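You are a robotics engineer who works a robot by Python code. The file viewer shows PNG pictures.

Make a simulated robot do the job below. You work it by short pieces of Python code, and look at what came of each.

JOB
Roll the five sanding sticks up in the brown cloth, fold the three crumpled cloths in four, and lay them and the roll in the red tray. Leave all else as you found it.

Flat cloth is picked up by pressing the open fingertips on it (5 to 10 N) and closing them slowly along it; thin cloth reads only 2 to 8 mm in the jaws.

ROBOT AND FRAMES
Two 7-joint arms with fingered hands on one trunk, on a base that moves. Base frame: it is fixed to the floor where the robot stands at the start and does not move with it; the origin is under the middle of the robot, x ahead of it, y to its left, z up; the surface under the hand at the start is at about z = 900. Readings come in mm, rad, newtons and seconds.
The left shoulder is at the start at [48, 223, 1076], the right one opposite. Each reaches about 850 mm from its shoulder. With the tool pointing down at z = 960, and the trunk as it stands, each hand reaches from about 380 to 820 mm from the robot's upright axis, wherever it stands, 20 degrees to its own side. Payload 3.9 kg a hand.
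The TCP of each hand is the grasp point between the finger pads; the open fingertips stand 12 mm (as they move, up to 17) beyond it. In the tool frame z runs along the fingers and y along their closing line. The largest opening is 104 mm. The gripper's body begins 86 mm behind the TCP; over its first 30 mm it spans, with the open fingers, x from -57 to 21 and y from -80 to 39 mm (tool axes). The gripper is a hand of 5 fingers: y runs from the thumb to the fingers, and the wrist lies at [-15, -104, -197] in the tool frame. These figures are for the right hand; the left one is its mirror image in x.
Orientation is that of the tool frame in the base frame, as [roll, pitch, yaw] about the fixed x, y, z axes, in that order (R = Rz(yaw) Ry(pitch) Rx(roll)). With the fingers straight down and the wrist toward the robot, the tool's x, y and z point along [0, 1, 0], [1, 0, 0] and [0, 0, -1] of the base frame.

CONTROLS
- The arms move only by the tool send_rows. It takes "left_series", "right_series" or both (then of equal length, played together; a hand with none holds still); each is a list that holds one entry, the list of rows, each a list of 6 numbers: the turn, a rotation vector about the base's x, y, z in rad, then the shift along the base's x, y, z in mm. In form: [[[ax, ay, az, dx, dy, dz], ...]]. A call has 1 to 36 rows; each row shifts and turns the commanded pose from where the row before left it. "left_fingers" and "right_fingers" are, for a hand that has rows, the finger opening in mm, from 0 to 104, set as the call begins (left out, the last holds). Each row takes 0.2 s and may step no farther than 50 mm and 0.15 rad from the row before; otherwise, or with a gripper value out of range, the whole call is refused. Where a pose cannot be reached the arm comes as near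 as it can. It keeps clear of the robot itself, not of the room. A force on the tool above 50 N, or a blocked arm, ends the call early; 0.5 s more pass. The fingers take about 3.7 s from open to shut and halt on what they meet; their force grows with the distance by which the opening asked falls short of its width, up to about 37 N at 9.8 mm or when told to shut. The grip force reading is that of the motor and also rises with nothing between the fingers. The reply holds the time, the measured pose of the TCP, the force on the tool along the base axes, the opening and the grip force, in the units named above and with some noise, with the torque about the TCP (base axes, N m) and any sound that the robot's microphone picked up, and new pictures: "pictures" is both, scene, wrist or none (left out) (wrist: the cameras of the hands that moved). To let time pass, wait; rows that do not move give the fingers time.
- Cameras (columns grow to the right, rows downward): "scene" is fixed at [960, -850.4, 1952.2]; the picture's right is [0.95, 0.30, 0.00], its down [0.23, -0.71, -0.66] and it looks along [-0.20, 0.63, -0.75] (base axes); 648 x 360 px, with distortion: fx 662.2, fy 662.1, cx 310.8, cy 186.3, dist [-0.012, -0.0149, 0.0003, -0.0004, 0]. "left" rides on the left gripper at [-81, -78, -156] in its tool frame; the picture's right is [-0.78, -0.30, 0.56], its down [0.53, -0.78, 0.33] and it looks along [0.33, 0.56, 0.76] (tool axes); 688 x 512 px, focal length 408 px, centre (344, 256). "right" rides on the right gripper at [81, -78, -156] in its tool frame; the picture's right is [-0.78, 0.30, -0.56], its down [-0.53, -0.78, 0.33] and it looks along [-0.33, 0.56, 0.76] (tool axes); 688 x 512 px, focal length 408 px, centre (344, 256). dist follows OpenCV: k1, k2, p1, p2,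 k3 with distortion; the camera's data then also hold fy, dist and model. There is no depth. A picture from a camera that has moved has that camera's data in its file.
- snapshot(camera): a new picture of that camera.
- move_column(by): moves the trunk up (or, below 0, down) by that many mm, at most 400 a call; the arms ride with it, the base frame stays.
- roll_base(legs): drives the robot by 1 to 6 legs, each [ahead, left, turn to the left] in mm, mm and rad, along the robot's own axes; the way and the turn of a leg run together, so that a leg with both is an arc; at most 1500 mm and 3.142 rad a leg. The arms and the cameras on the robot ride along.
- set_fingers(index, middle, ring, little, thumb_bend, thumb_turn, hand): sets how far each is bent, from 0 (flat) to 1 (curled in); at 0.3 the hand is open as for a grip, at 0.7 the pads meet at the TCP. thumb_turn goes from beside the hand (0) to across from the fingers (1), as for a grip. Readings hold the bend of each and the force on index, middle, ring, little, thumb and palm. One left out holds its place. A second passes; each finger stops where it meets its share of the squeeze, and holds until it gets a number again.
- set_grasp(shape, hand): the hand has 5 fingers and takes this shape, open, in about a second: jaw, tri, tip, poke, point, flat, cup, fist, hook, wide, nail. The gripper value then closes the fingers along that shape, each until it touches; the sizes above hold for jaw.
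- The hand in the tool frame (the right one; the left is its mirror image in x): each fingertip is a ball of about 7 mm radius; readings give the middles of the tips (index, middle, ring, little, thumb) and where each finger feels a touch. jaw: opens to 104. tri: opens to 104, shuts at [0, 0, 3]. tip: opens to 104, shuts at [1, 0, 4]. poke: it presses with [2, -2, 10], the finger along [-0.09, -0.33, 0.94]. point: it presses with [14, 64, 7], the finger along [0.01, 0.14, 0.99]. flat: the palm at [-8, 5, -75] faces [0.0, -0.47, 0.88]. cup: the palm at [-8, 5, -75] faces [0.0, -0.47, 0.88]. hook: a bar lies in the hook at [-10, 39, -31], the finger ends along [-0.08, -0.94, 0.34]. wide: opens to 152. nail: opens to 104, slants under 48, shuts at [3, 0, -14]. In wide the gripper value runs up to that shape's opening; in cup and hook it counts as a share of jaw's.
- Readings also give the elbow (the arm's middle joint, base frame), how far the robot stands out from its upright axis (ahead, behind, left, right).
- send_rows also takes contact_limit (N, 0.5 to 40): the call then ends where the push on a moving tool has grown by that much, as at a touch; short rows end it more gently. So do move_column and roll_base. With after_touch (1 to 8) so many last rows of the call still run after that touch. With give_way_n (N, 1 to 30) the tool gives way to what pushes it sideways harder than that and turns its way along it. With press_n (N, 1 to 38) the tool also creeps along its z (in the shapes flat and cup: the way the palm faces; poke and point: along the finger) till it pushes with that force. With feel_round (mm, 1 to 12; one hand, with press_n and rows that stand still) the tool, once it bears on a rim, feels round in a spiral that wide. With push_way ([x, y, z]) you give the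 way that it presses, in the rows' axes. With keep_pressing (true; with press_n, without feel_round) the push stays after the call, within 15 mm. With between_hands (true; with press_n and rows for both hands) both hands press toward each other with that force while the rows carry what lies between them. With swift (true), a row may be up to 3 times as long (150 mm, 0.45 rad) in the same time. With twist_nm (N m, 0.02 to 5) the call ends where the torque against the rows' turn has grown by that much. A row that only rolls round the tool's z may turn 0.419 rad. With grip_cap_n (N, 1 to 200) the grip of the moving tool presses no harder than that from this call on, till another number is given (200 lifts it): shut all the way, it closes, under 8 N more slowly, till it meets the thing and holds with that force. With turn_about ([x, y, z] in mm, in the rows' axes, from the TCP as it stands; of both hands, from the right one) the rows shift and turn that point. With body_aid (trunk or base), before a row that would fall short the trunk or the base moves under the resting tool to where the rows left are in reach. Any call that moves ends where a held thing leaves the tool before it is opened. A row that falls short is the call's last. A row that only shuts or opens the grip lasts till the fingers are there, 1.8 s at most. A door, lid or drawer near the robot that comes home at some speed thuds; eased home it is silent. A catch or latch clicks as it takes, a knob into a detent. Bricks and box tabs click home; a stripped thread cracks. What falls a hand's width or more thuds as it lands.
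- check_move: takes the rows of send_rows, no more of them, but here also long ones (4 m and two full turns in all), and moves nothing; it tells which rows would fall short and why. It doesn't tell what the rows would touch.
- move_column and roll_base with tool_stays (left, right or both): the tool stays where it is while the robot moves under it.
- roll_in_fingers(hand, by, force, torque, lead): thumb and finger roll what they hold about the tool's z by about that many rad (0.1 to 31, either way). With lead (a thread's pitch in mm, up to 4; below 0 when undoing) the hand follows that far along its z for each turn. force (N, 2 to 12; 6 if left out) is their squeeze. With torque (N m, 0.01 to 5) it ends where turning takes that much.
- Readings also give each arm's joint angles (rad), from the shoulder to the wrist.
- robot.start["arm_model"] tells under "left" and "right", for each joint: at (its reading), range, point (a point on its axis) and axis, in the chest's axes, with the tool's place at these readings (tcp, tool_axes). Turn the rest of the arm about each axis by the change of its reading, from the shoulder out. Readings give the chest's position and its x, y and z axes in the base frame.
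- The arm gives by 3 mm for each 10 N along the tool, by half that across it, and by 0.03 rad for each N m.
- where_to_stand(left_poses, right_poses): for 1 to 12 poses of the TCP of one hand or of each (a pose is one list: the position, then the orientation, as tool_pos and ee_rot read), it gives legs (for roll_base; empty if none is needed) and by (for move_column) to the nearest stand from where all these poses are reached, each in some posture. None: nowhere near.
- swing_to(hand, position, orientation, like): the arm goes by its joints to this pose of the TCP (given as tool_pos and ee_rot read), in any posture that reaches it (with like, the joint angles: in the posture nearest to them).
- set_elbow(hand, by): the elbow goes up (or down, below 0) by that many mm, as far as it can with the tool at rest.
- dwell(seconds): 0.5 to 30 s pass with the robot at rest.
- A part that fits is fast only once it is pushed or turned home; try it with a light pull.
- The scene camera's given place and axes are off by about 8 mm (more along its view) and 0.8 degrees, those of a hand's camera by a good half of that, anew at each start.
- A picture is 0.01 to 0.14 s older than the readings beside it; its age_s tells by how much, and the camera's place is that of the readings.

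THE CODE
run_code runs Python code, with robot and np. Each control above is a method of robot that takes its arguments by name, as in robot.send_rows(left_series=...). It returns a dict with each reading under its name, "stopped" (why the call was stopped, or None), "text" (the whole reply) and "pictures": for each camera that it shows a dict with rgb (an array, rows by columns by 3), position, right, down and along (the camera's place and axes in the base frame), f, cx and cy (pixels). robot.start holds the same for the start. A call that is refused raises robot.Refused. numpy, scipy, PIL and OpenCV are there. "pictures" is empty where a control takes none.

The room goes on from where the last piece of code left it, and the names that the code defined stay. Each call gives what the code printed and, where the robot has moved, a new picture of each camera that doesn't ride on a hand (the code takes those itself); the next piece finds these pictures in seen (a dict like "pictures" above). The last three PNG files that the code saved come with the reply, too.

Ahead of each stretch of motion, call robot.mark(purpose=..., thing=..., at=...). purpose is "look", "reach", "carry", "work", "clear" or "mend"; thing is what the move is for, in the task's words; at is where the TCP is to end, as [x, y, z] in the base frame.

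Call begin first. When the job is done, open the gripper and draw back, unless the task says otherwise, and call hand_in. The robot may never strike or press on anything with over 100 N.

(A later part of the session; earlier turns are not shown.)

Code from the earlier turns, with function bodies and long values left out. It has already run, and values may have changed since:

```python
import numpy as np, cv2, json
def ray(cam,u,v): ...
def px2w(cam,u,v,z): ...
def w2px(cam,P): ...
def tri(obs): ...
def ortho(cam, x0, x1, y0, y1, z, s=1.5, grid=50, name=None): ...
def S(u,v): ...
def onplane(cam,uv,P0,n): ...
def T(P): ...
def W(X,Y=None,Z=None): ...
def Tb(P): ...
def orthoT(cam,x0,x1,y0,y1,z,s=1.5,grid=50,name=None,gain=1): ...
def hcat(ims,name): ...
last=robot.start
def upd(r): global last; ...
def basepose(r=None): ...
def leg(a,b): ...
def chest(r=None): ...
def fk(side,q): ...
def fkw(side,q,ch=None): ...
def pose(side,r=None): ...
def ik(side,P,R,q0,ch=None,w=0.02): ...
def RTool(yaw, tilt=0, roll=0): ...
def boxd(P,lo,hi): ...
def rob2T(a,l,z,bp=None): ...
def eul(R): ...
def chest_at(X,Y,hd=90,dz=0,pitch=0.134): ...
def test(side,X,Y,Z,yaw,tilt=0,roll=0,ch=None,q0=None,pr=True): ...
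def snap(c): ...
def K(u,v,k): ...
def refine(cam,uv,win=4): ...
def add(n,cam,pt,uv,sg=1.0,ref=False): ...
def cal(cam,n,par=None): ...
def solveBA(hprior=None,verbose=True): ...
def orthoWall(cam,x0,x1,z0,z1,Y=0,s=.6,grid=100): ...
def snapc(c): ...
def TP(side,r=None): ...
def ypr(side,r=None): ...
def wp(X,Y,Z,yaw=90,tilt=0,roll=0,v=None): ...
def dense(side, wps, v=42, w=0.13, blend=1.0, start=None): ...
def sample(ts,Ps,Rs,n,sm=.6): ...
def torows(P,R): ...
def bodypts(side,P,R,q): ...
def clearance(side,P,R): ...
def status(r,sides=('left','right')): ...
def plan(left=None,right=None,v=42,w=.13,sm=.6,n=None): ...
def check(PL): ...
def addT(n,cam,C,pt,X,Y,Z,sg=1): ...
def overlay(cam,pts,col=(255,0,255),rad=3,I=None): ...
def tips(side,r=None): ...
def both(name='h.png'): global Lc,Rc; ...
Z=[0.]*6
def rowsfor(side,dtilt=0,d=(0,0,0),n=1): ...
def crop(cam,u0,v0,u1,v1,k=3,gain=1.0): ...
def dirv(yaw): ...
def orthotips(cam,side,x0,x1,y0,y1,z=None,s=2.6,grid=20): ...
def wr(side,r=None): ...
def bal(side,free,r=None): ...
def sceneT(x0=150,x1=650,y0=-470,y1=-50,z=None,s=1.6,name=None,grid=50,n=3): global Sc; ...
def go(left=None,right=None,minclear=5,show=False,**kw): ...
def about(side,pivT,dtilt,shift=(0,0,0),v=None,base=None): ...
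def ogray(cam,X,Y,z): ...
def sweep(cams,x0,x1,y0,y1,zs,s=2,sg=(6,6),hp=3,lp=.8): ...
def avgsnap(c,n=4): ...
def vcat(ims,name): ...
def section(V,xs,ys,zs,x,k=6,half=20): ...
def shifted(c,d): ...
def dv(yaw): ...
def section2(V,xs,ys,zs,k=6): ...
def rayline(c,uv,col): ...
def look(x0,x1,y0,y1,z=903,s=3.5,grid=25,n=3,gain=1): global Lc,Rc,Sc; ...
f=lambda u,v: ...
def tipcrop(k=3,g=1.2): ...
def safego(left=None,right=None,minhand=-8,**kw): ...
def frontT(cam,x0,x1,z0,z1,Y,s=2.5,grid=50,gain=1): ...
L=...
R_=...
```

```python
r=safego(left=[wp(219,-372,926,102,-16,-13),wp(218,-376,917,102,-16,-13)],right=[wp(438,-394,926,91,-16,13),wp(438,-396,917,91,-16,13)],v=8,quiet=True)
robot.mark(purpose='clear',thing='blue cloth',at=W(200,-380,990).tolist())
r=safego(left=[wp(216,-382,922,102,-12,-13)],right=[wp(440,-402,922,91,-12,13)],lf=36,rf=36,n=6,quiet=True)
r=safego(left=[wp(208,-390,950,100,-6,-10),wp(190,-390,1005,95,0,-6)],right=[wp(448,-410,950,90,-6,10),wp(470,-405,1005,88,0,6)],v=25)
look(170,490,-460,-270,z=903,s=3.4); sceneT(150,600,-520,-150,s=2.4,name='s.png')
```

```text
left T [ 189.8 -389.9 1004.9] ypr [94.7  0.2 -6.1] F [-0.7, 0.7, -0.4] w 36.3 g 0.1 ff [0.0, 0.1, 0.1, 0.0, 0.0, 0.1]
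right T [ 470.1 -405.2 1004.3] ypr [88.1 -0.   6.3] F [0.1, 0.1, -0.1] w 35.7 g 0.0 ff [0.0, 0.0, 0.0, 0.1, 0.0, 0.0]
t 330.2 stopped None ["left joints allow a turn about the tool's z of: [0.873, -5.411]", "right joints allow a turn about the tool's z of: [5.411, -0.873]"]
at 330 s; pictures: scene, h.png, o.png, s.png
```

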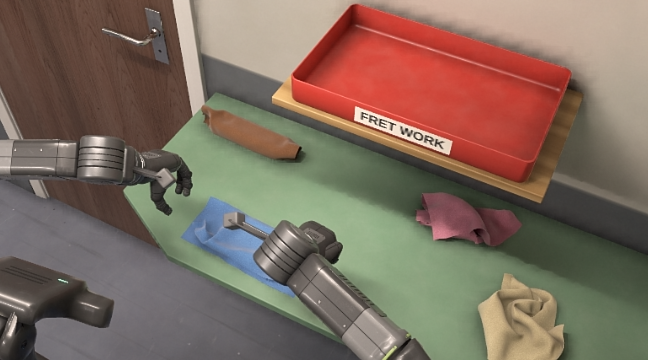

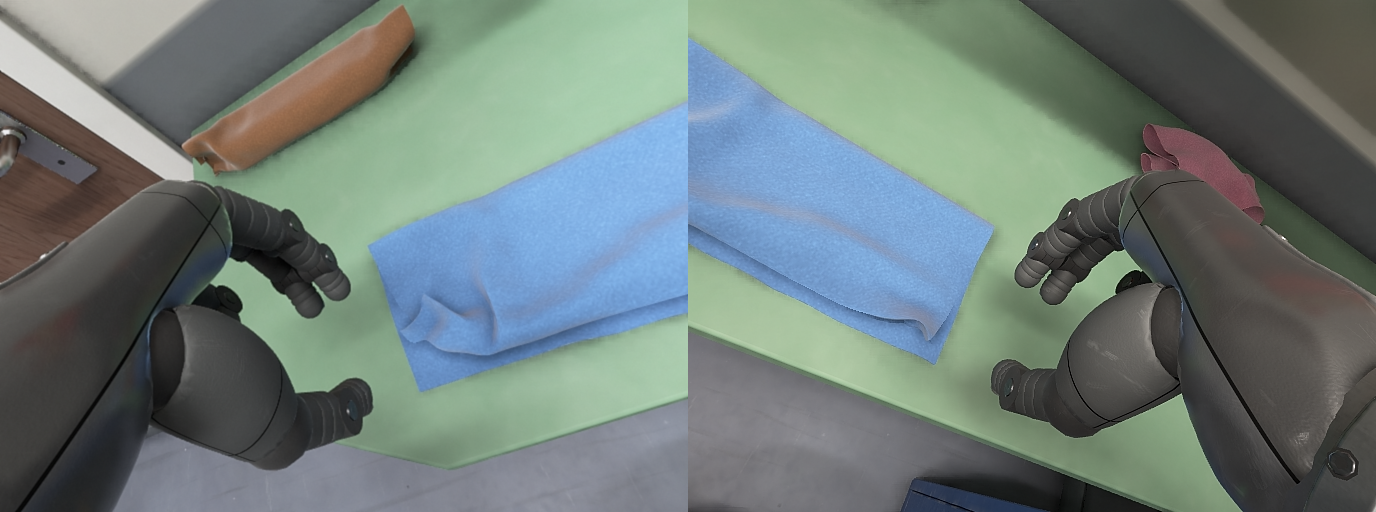

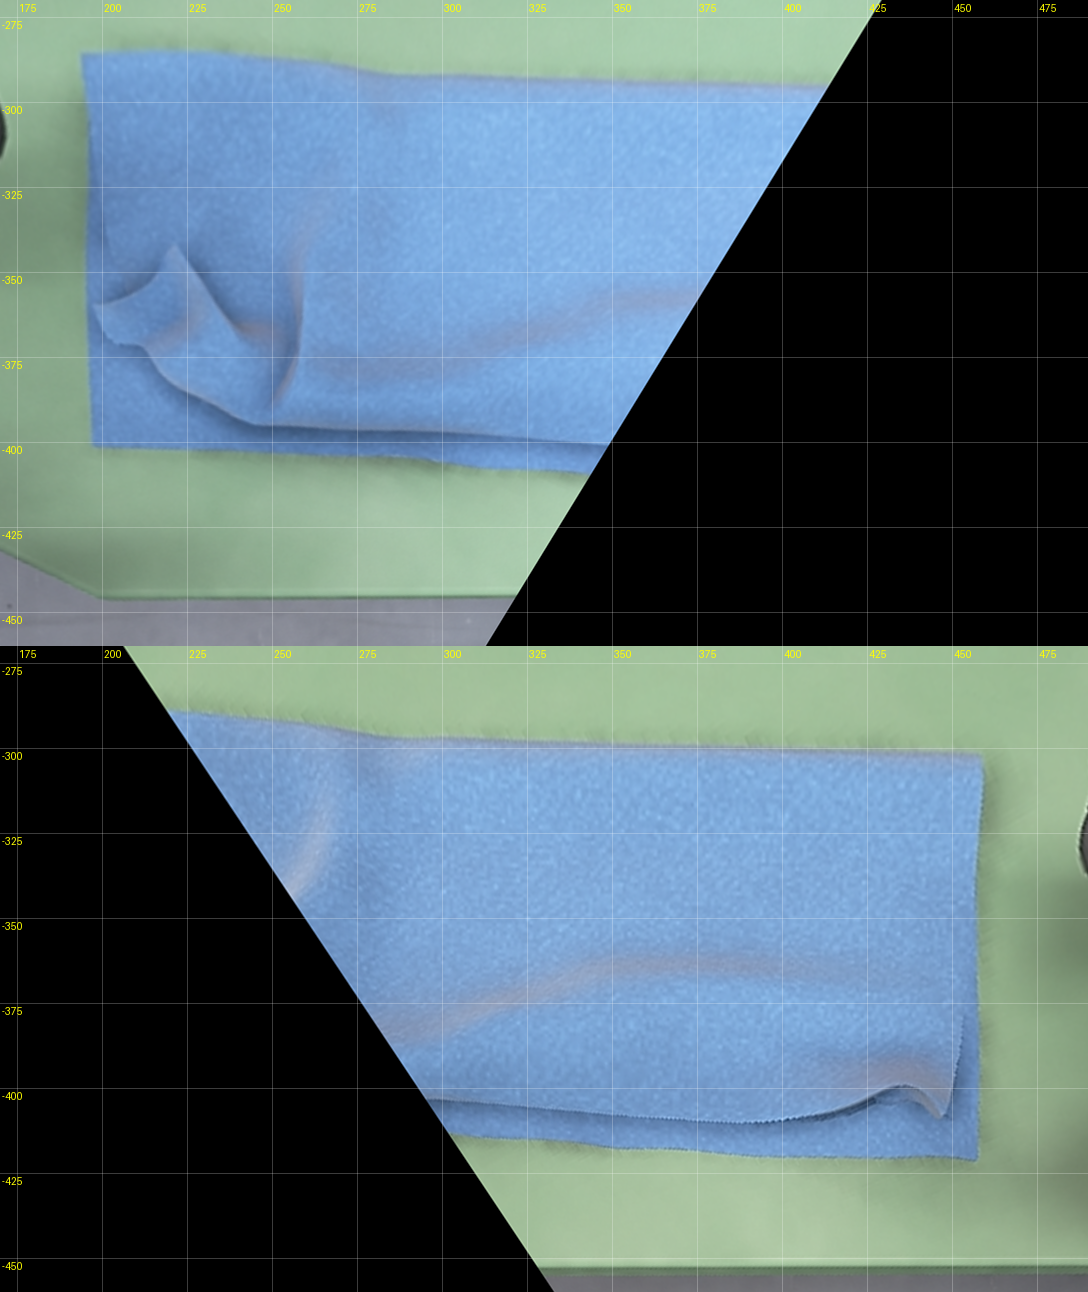

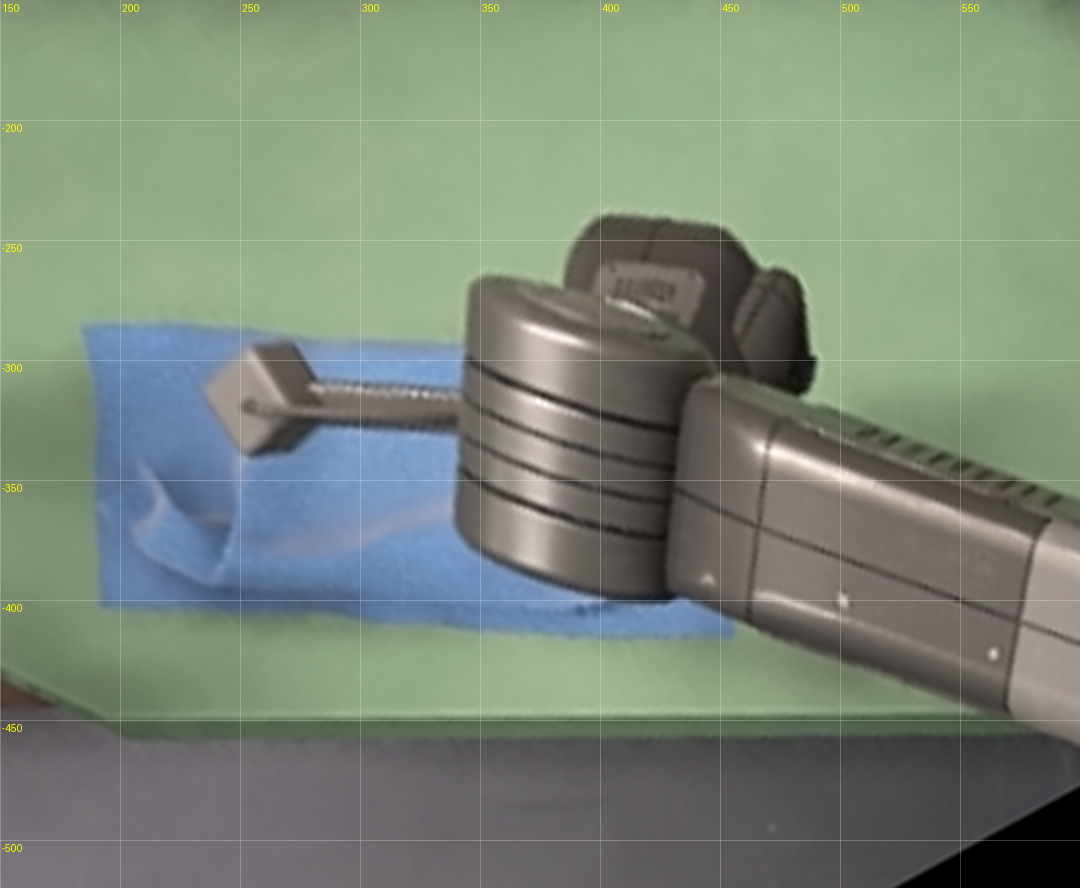

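```python
def at_tips(side,P,yaw,tilt,roll=0,which='fingers',v=None):
    T=np.array(last[side+'_fingertips']); o=T[:2].mean(0) if which=='fingers' else T[4]
    R=RTool(yaw,tilt,roll); return (W(*P)-R@o,R,v)
robot.mark(purpose='work',thing='blue cloth',at=W(178,-426,926).tolist())
L=[at_tips('left',(238,-328,960),62,-18),at_tips('left',(243,-325,913),58,-25)]
R_=[wp(440,-380,955,97,0,6),wp(433,-374,917,98,0,6)]
go(left=L,right=R_,v=18,dry=True)
test('left',178,-426,926,58,-25)
```

```text
left rows 10 near {} ikerr 0.0 q [ 1.84  0.47 -1.55  1.38 -1.54  1.48 -2.78]
right rows 10 near {} ikerr 0.0 q [ 1.82  0.72 -1.6   1.98 -2.04  1.23 -1.9 ]
hands apart (47, 'cam', 'cam', 9)
every row is in reach
left fingertips at the last pose, as now bent (base frame): [[557.0, -122.0, 913.0], [544.0, -110.0, 913.0], [529.0, -101.0, 981.0], [521.0, -92.0, 986.0], [519.0, -149.0, 935.0]]
right fingertips at the last pose, as now bent (base frame): [[721.0, -174.0, 914.0], [738.0, -175.0, 913.0], [758.0, -208.0, 970.0], [770.0, -210.0, 975.0], [726.0, -225.0, 914.0]]
left (178, -426, 926, 58, -25, 0) [ 1.84  0.75 -1.51  1.8  -1.55  1.51 -2.64] err 0.0 0.0 elbow [ -93. -591. 1110.] wrist [ 159. -428. 1149.]
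at 330 s; pictures: scene
```

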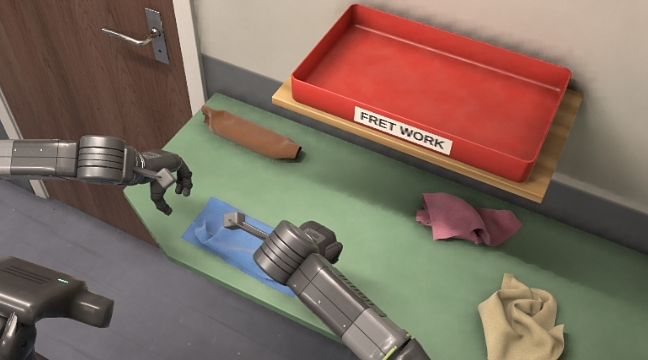

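```python
r=safego(left=L,right=R_,v=18,quiet=True)
r=upd(robot.send_rows(right_series=[[Z]*2],press_n=4,keep_pressing=True)); status(r)
print(Tb(tips('left')).round(1))
both('h0.png')
r=safego(left=[at_tips('left',(222,-357,911.5),58,-25),at_tips('left',(188,-410,911.3),58,-25),at_tips('left',(178,-424,935),60,-20),at_tips('left',(165,-415,990),70,-8)],v=11,sm=.3)
look(170,490,-460,-270,z=903,s=3.4); sceneT(150,600,-520,-150,s=2.4,name='s.png')
```

```text
left T [ 231.6 -342.9  927.4] ypr [ 58. -25.   0.] F [-0.2, 0.2, -0.2] w 36.3 g 0.1 ff [0.0, 0.0, 0.0, 0.0, 0.1, 0.1]
right T [ 432.7 -374.4  914.3] ypr [97.8  0.1  5.9] F [0.3, 0.3, 2.0] w 35.9 g 0.0 ff [0.0, 0.0, 0.0, 0.1, 0.0, 0.0]
t 333.2 stopped None ["right joints allow a turn about the tool's z of: [5.585, -0.698]"]
[[ 250.2 -330.2  913.2]
 [ 236.7 -320.7  914. ]
 [ 219.6 -315.   981.5]
 [ 209.6 -307.8  987.5]
 [ 218.7 -363.9  935.9]]
left T [ 155.2 -437.5  996.9] ypr [69.7 -8.1 -0.1] F [-0.7, 0.6, -0.7] w 36.3 g 0.1 ff [0.1, 0.0, 0.0, 0.0, 0.0, 0.0]
t 337.2 stopped None ["left joints allow a turn about the tool's z of: [0.349, -5.76]"]
at 337 s; pictures: scene, h.png, o.png, s.png
```

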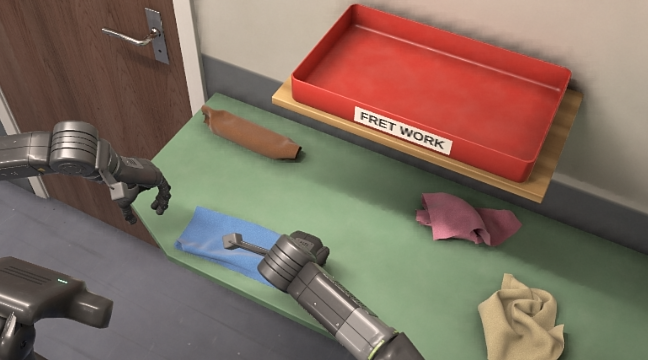

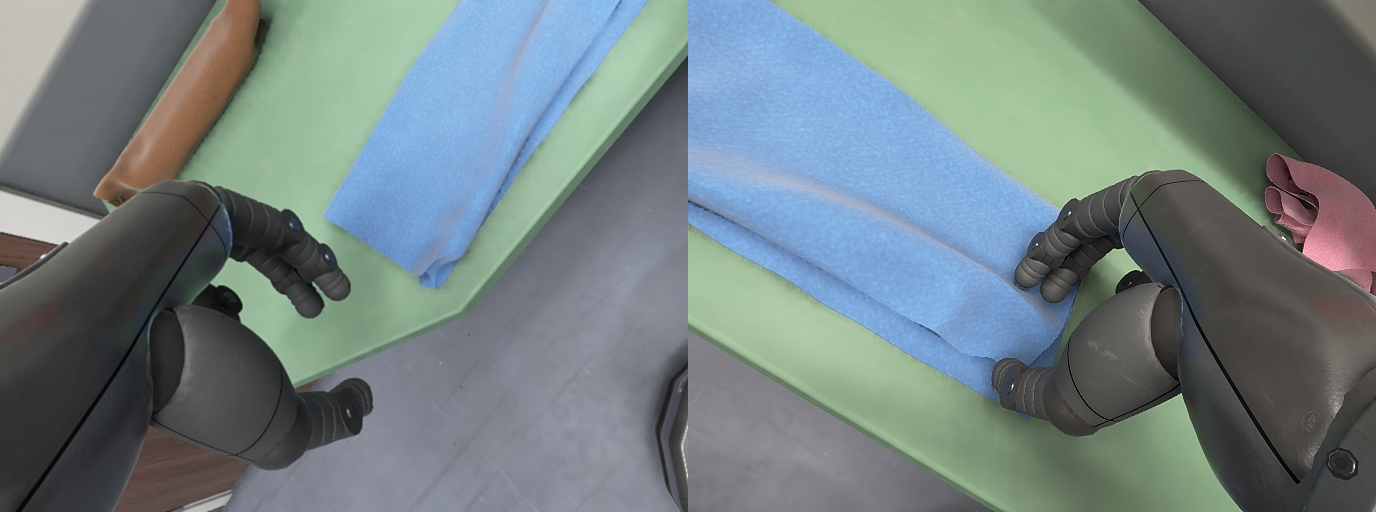

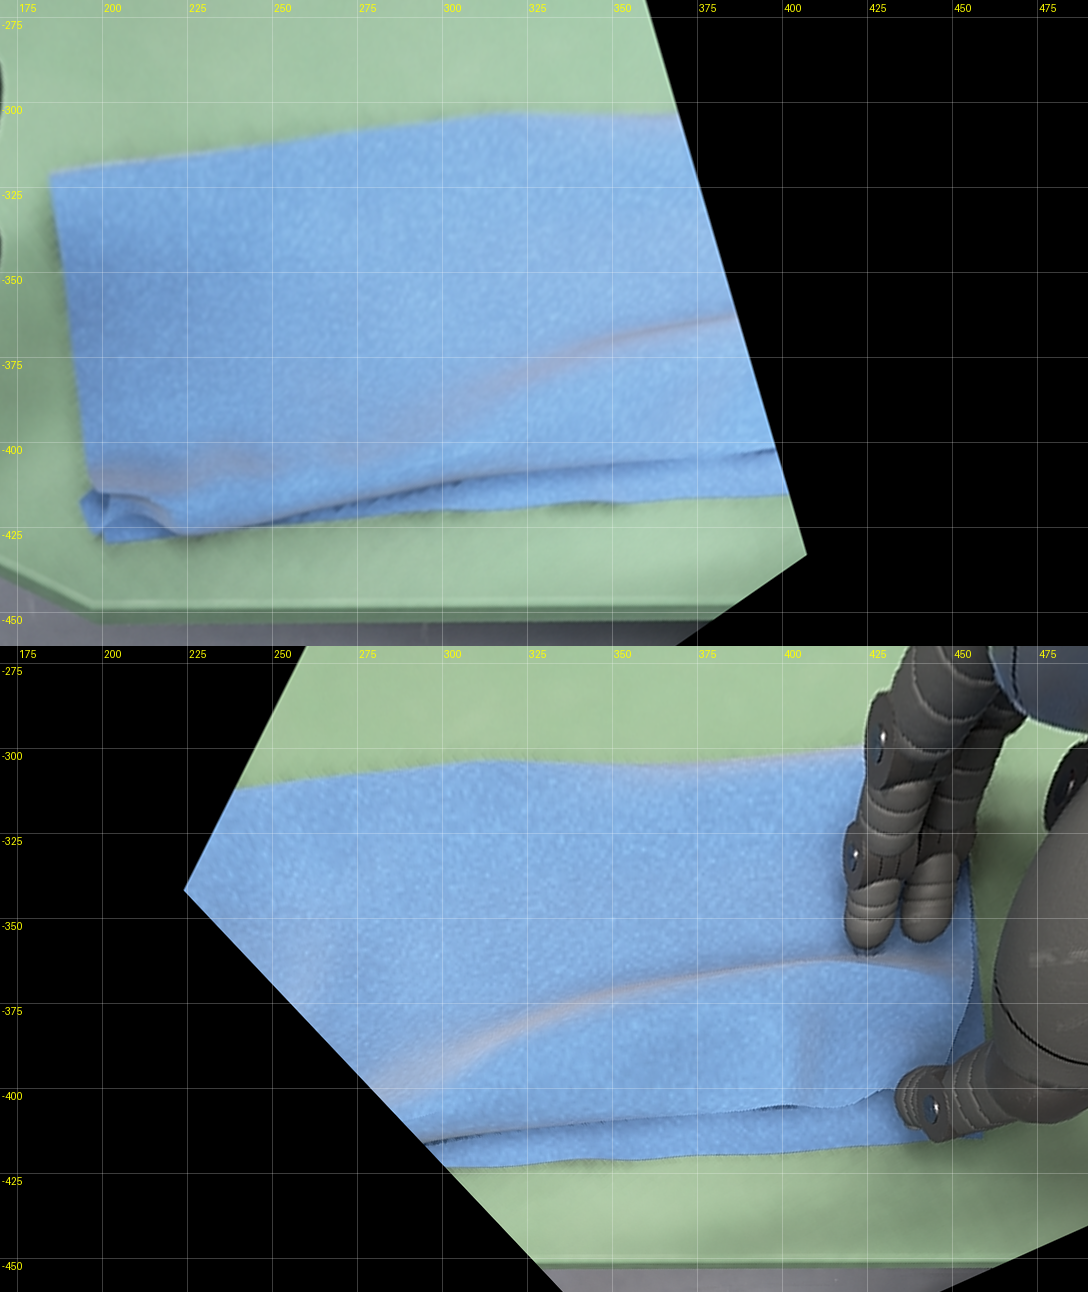

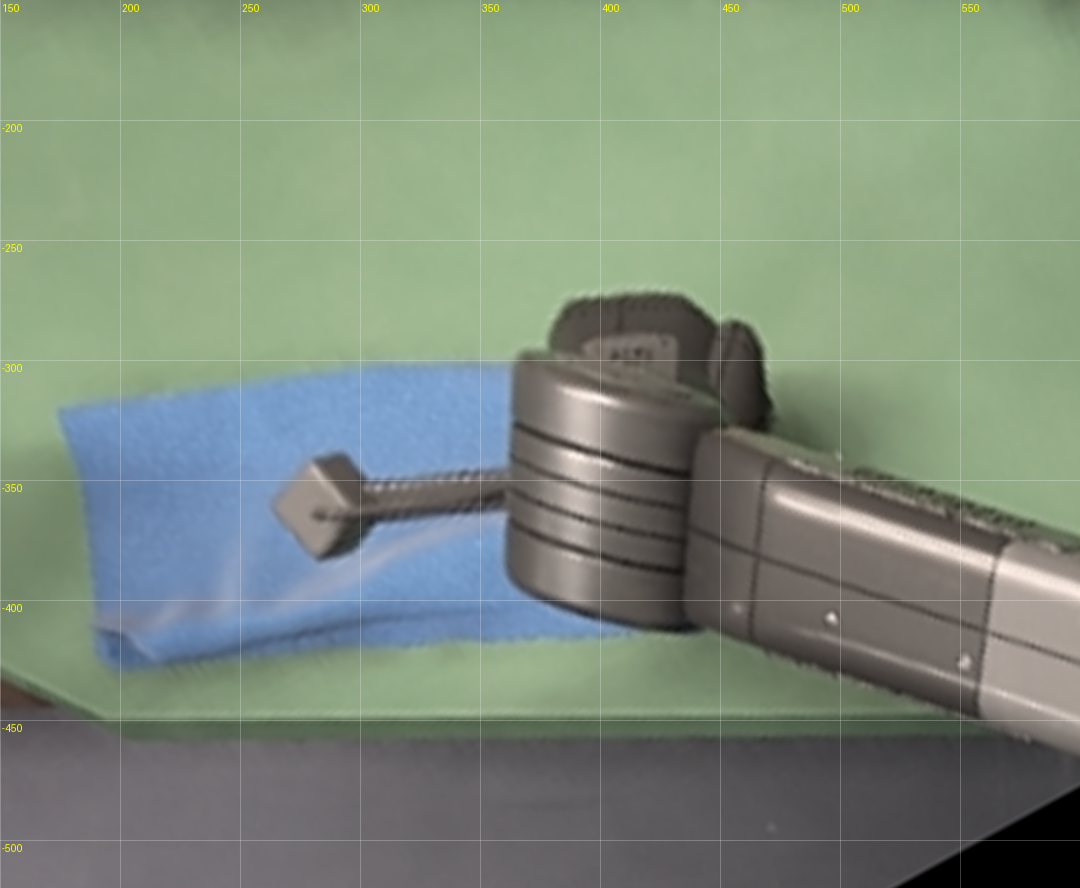

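```python
for yaw in (4,12): test('right',324,-362,913,yaw)
test('right',324,-362,1070,30); test('right',324,-362,1070,4)
test('left',324,-362,913,184); test('left',324,-362,1070,150)
R_=[wp(432,-376,945,92,0,4),wp(375,-372,975,50,0,0),wp(326,-362,960,8,0,0),wp(324,-362,917,4,0,0)]
L=[wp(60,-470,1020,80,0,0)]
go(left=L,right=R_,v=25,dry=True)
```

```text
right (324, -362, 913, 4, 0, 0) [ 1.93 -0.18 -1.84  1.   -1.55  2.   -0.57] err 0.0 0.0 elbow [ 484. -531. 1143.] wrist [ 221. -384. 1110.]
right (324, -362, 913, 12, 0, 0) [ 1.9  -0.14 -1.77  1.09 -1.67  2.   -0.65] err 0.0 0.0 elbow [ 498. -527. 1137.] wrist [ 225. -398. 1110.]
right (324, -362, 1070, 30, 0, 0) [ 2.23 -0.09 -1.72  1.1  -1.57  2.   -1.07] err 0.0 0.0 elbow [ 511. -561. 1237.] wrist [ 241. -427. 1267.]
right (324, -362, 1070, 4, 0, 0) [ 2.36 -0.33 -2.22  0.74 -1.03  2.   -0.91] err 0.1 0.001 elbow [ 440. -593. 1252.] wrist [ 221. -384. 1267.]
left (324, -362, 913, 184, 0, 0) [ 1.96 -0.12 -1.89  1.03 -1.45  2.   -0.46] err 0.0 0.0 elbow [ 174. -528. 1151.] wrist [ 429. -370. 1110.]
left (324, -362, 1070, 150, 0, 0) [ 2.23  0.   -1.72  1.21 -1.58  2.   -1.05] err 0.0 0.0 elbow [ 135. -558. 1239.] wrist [ 407. -427. 1267.]
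left rows 17 near {} ikerr 0.0 q [ 2.01  1.31 -1.38  2.21 -1.65  1.44 -2.39]
right rows 17 near {} ikerr 0.0 q [ 1.95 -0.19 -1.87  0.99 -1.51  1.98 -0.57]
hands apart (88, 'cam', 'wrist', 8)
every row is in reach
left fingertips at the last pose, as now bent (base frame): [[361.0, -203.0, 1015.0], [345.0, -197.0, 1015.0], [318.0, -221.0, 1076.0], [306.0, -218.0, 1082.0], [335.0, -248.0, 1016.0]]
right fingertips at the last pose, as now bent (base frame): [[649.0, -162.0, 912.0], [647.0, -178.0, 912.0], [613.0, -191.0, 971.0], [610.0, -203.0, 978.0], [597.0, -164.0, 913.0]]
at 337 s; pictures: scene
```

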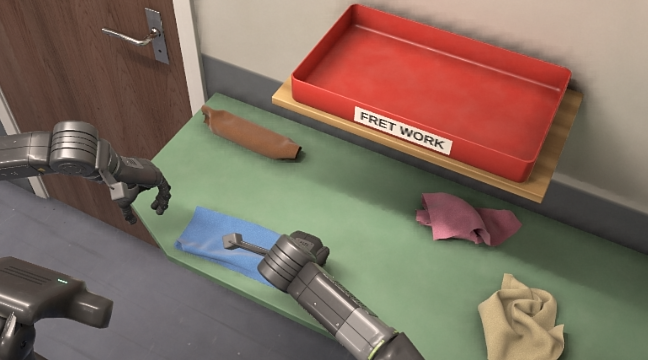

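```python
robot.mark(purpose='reach',thing='blue cloth',at=W(324,-362,914).tolist())
L=[wp(70,-440,1020,55,5,0)]
r=safego(left=L,right=R_,v=25,rf=40,lf=30)
r=upd(robot.send_rows(right_series=[[Z]*2],press_n=8)); status(r)
look(170,490,-460,-270,z=903,s=3.4); print(Tb(tips('right')).round(1))
```

```text
left T [  70.1 -439.5 1019.9] ypr [55.5  5.  -0.1] F [-0.3, 0.3, -0.9] w 29.8 g 0.1 ff [0.0, 0.0, 0.0, 0.1, 0.0, 0.0]
right T [ 324.2 -362.   915.8] ypr [ 4.6  0.1 -0.2] F [0.1, 0.1, 0.0] w 39.4 g 0.0 ff [0.0, 0.0, 0.0, 0.1, 0.1, 0.0]
t 341.7 stopped None ["left joints allow a turn about the tool's z of: [0.0, -6.109]", "right joints allow a turn about the tool's z of: [0.349, -2.443]"]
left T [  70.  -440.  1020.1] ypr [55.5  5.  -0.1] F [-0.4, 0.4, -1.0] w 29.8 g 0.1 ff [0.1, 0.1, 0.0, 0.0, 0.0, 0.0]
right T [ 324.1 -361.9  912.3] ypr [4.5 0.1 0. ] F [0.4, 1.1, 5.9] w 39.9 g 0.1 ff [0.1, 0.0, 0.0, 0.0, 0.1, 0.0]
t 342.4 stopped None ["right joints allow a turn about the tool's z of: [0.524, -2.443]"]
[[ 349.4 -351.9  908.5]
 [ 352.4 -369.1  908.2]
 [ 319.  -387.   966.6]
 [ 318.  -399.9  974.1]
 [ 296.1 -365.   909.2]]
at 342 s; pictures: scene, h.png, o.png
```

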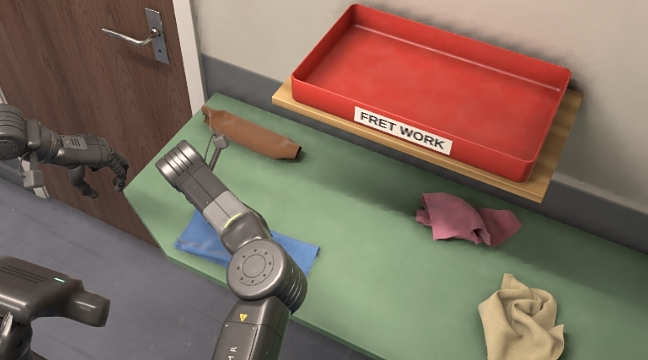

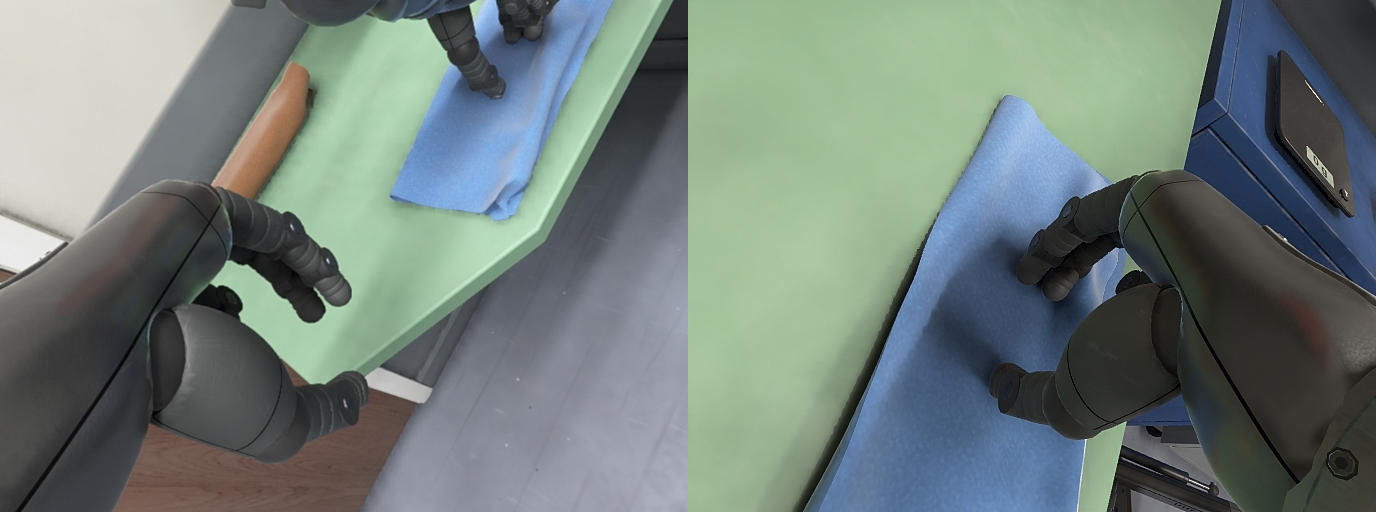

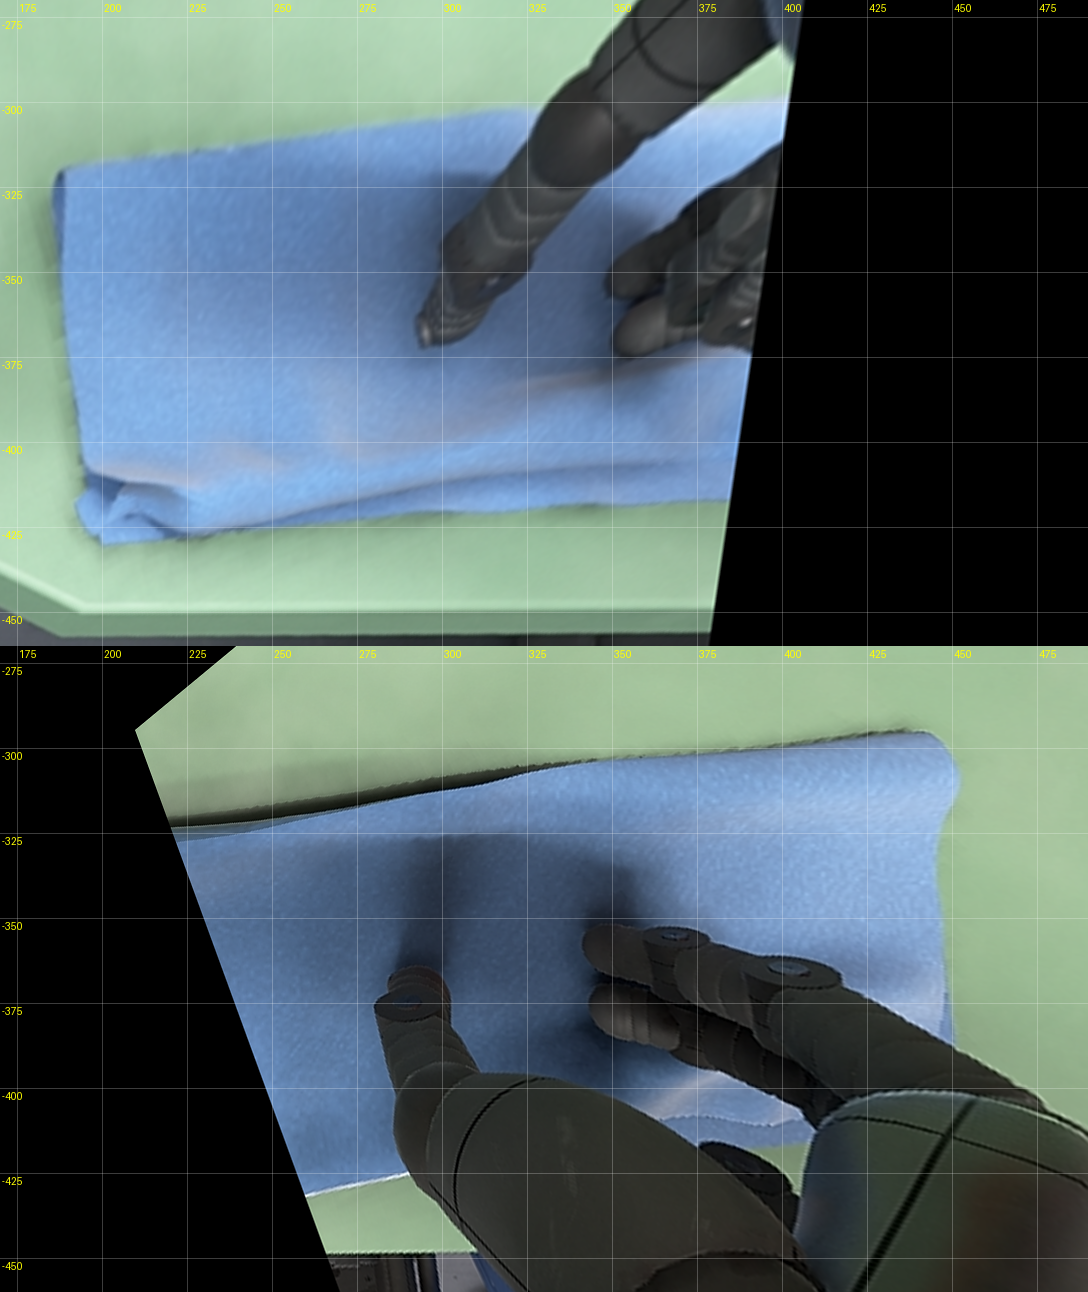

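```python
robot.mark(purpose='work',thing='blue cloth',at=W(324,-362,1060).tolist())
r=upd(robot.send_rows(right_series=[rowsfor('right',0,(-1.5,0,0),8)],right_fingers=0,press_n=8,grip_cap_n=25)); status(r,['right'])
both('h0.png')
r=safego(right=[wp(323,-362,965,8,0,0)],v=14)
both('h.png')
```

```text
right T [ 323.  -361.4  912.4] ypr [ 4.4  0.1 -0. ] F [1.0, 0.1, 7.7] w 0.0 g 25.4 ff [0.0, 0.1, 0.1, 0.1, 0.1, 0.0]
t 346.4 stopped None ["right joints allow a turn about the tool's z of: [0.349, -2.443]"]
right T [ 322.9 -362.3  961.4] ypr [ 7.8  0.2 -0.3] F [0.1, 0.4, -0.3] w 0.0 g 25.3 ff [0.0, 0.1, 0.0, 0.0, 0.0, 0.0]
t 348.0 stopped None ["right joints allow a turn about the tool's z of: [0.349, -2.443]"]
at 348 s; pictures: scene, h0.png, h.png
```

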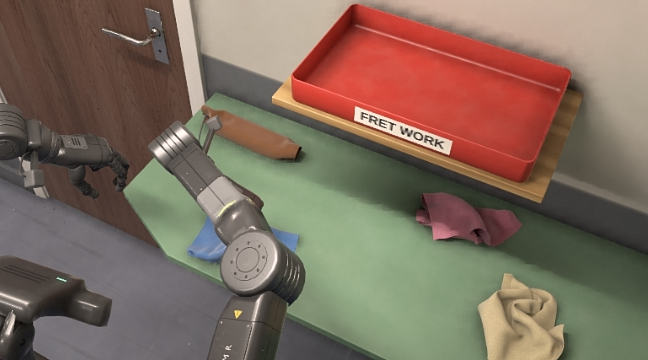

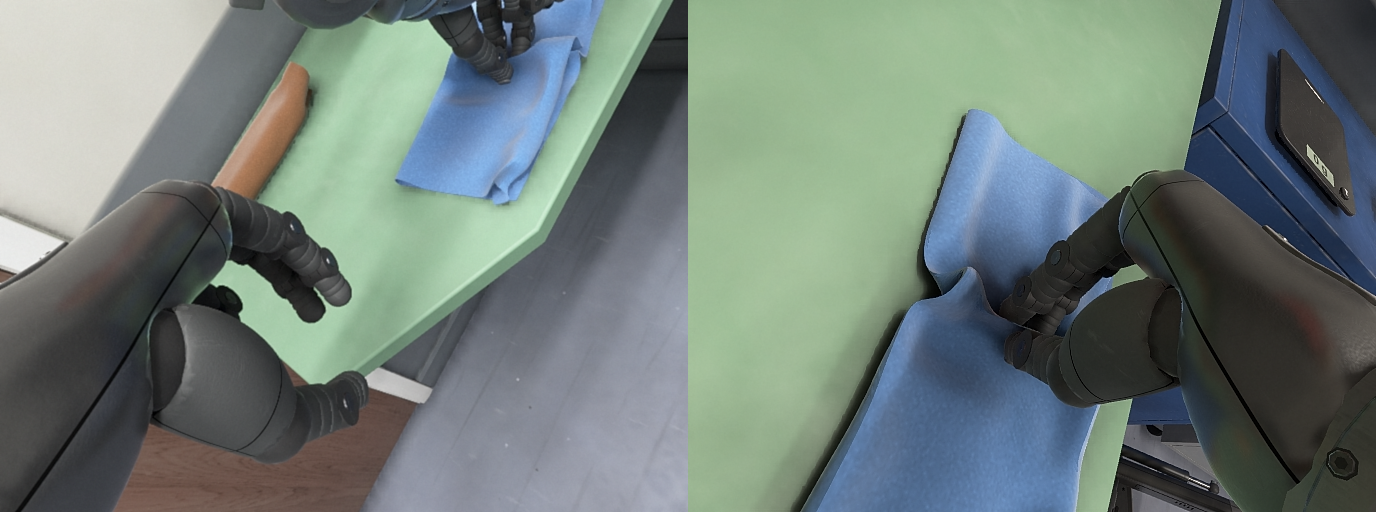

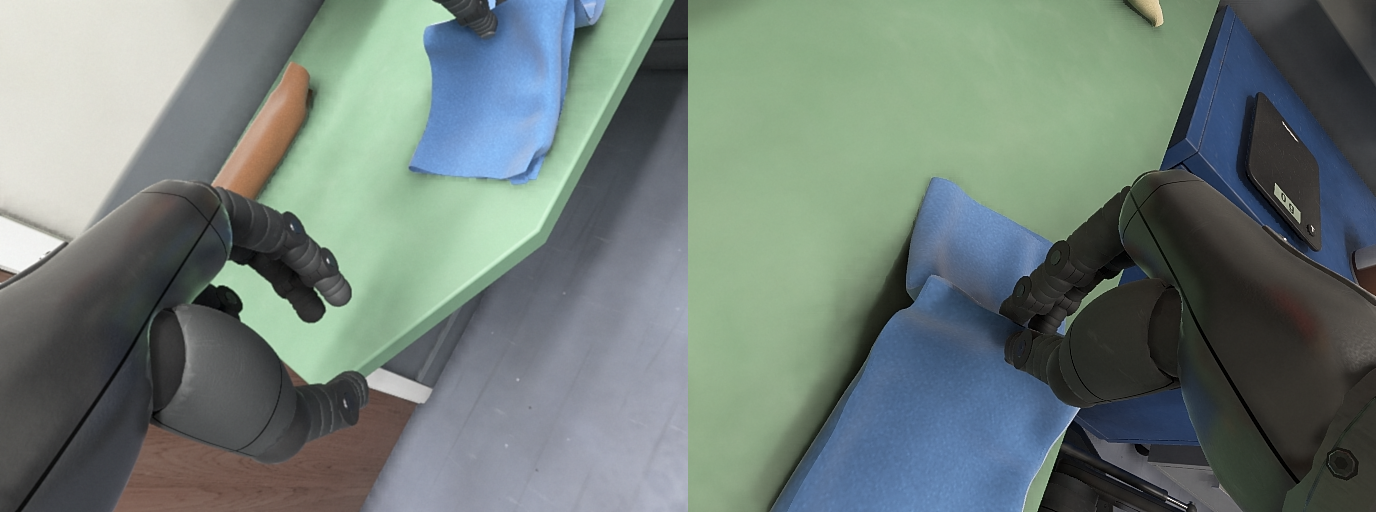

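```python
R_=[wp(322,-364,1010,12,0,0),wp(310,-385,1045,40,0,0),wp(262,-432,1042,90,0,0)]
r=safego(right=R_,v=18,w=.11)
both('h.png'); Sc=snapc('scene'); crop(Sc,130,170,330,330,5).save('c.png')
```

```text
right T [ 262.  -432.1 1041.1] ypr [90.1 -0.3  0.1] F [0.5, 0.2, -0.2] w 0.0 g 25.1 ff [0.0, 0.0, 0.1, 0.0, 0.0, 0.0]
t 351.9 stopped None ["right joints allow a turn about the tool's z of: [1.222, -1.222]"]
at 353 s; pictures: scene, h.png, c.png
```

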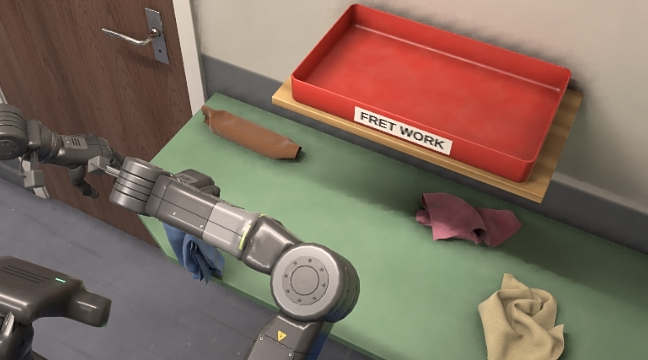

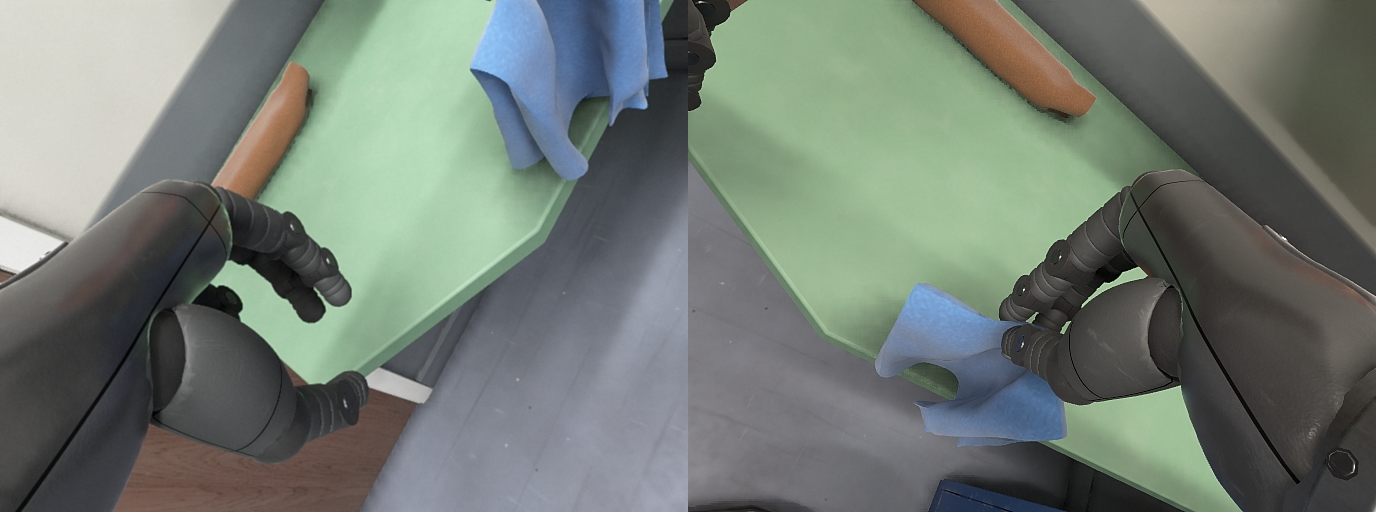

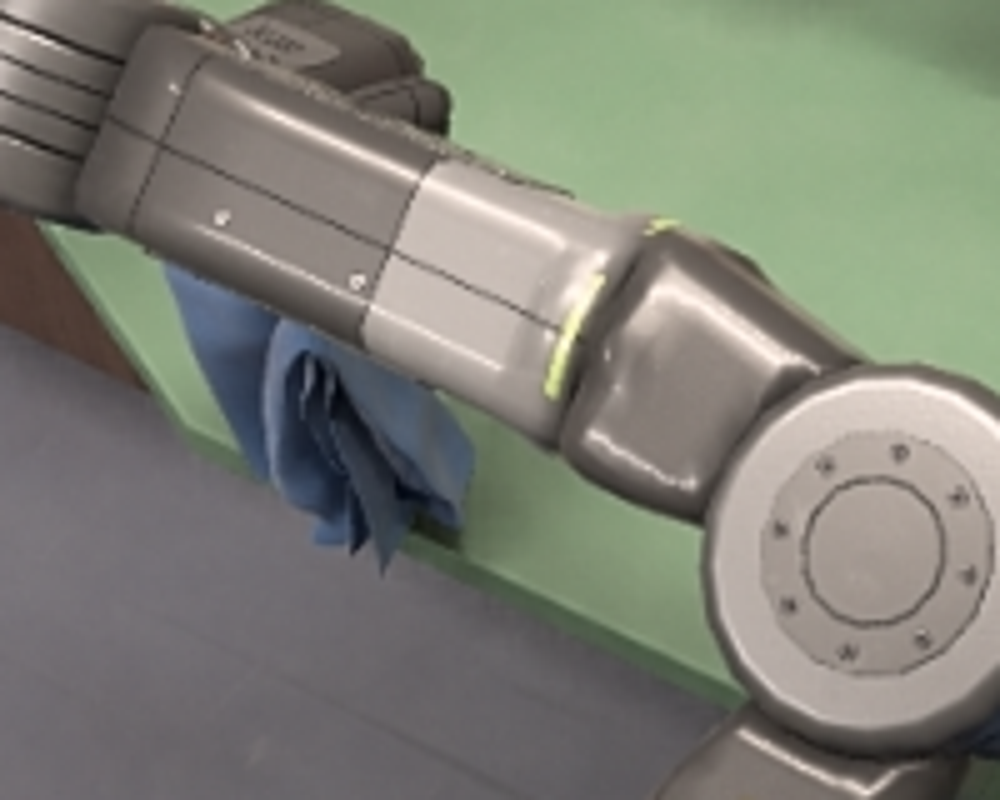

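```python
R_=[wp(262,-492,1030,90,0,0),wp(262,-495,965,90,0,0),wp(262,-468,928,90,-5,0,v=14),wp(262,-430,920,90,-12,0,v=12),wp(262,-312,919,90,-22,0,v=12)]
r=safego(right=R_,v=20)
look(170,370,-460,-270,z=905,s=3.4); crop(Sc,130,170,330,330,5).save('c.png')
```

```text
right T [ 261.6 -311.7  919.3] ypr [ 89.7 -22.1  -0.1] F [0.5, -0.1, 0.2] w 0.0 g 25.1 ff [0.1, 0.1, 0.0, 0.0, 0.1, 0.1]
t 358.3 stopped None ["right joints allow a turn about the tool's z of: [0.524, -0.698]"]
at 358 s; pictures: scene, h.png, o.png, c.png
```

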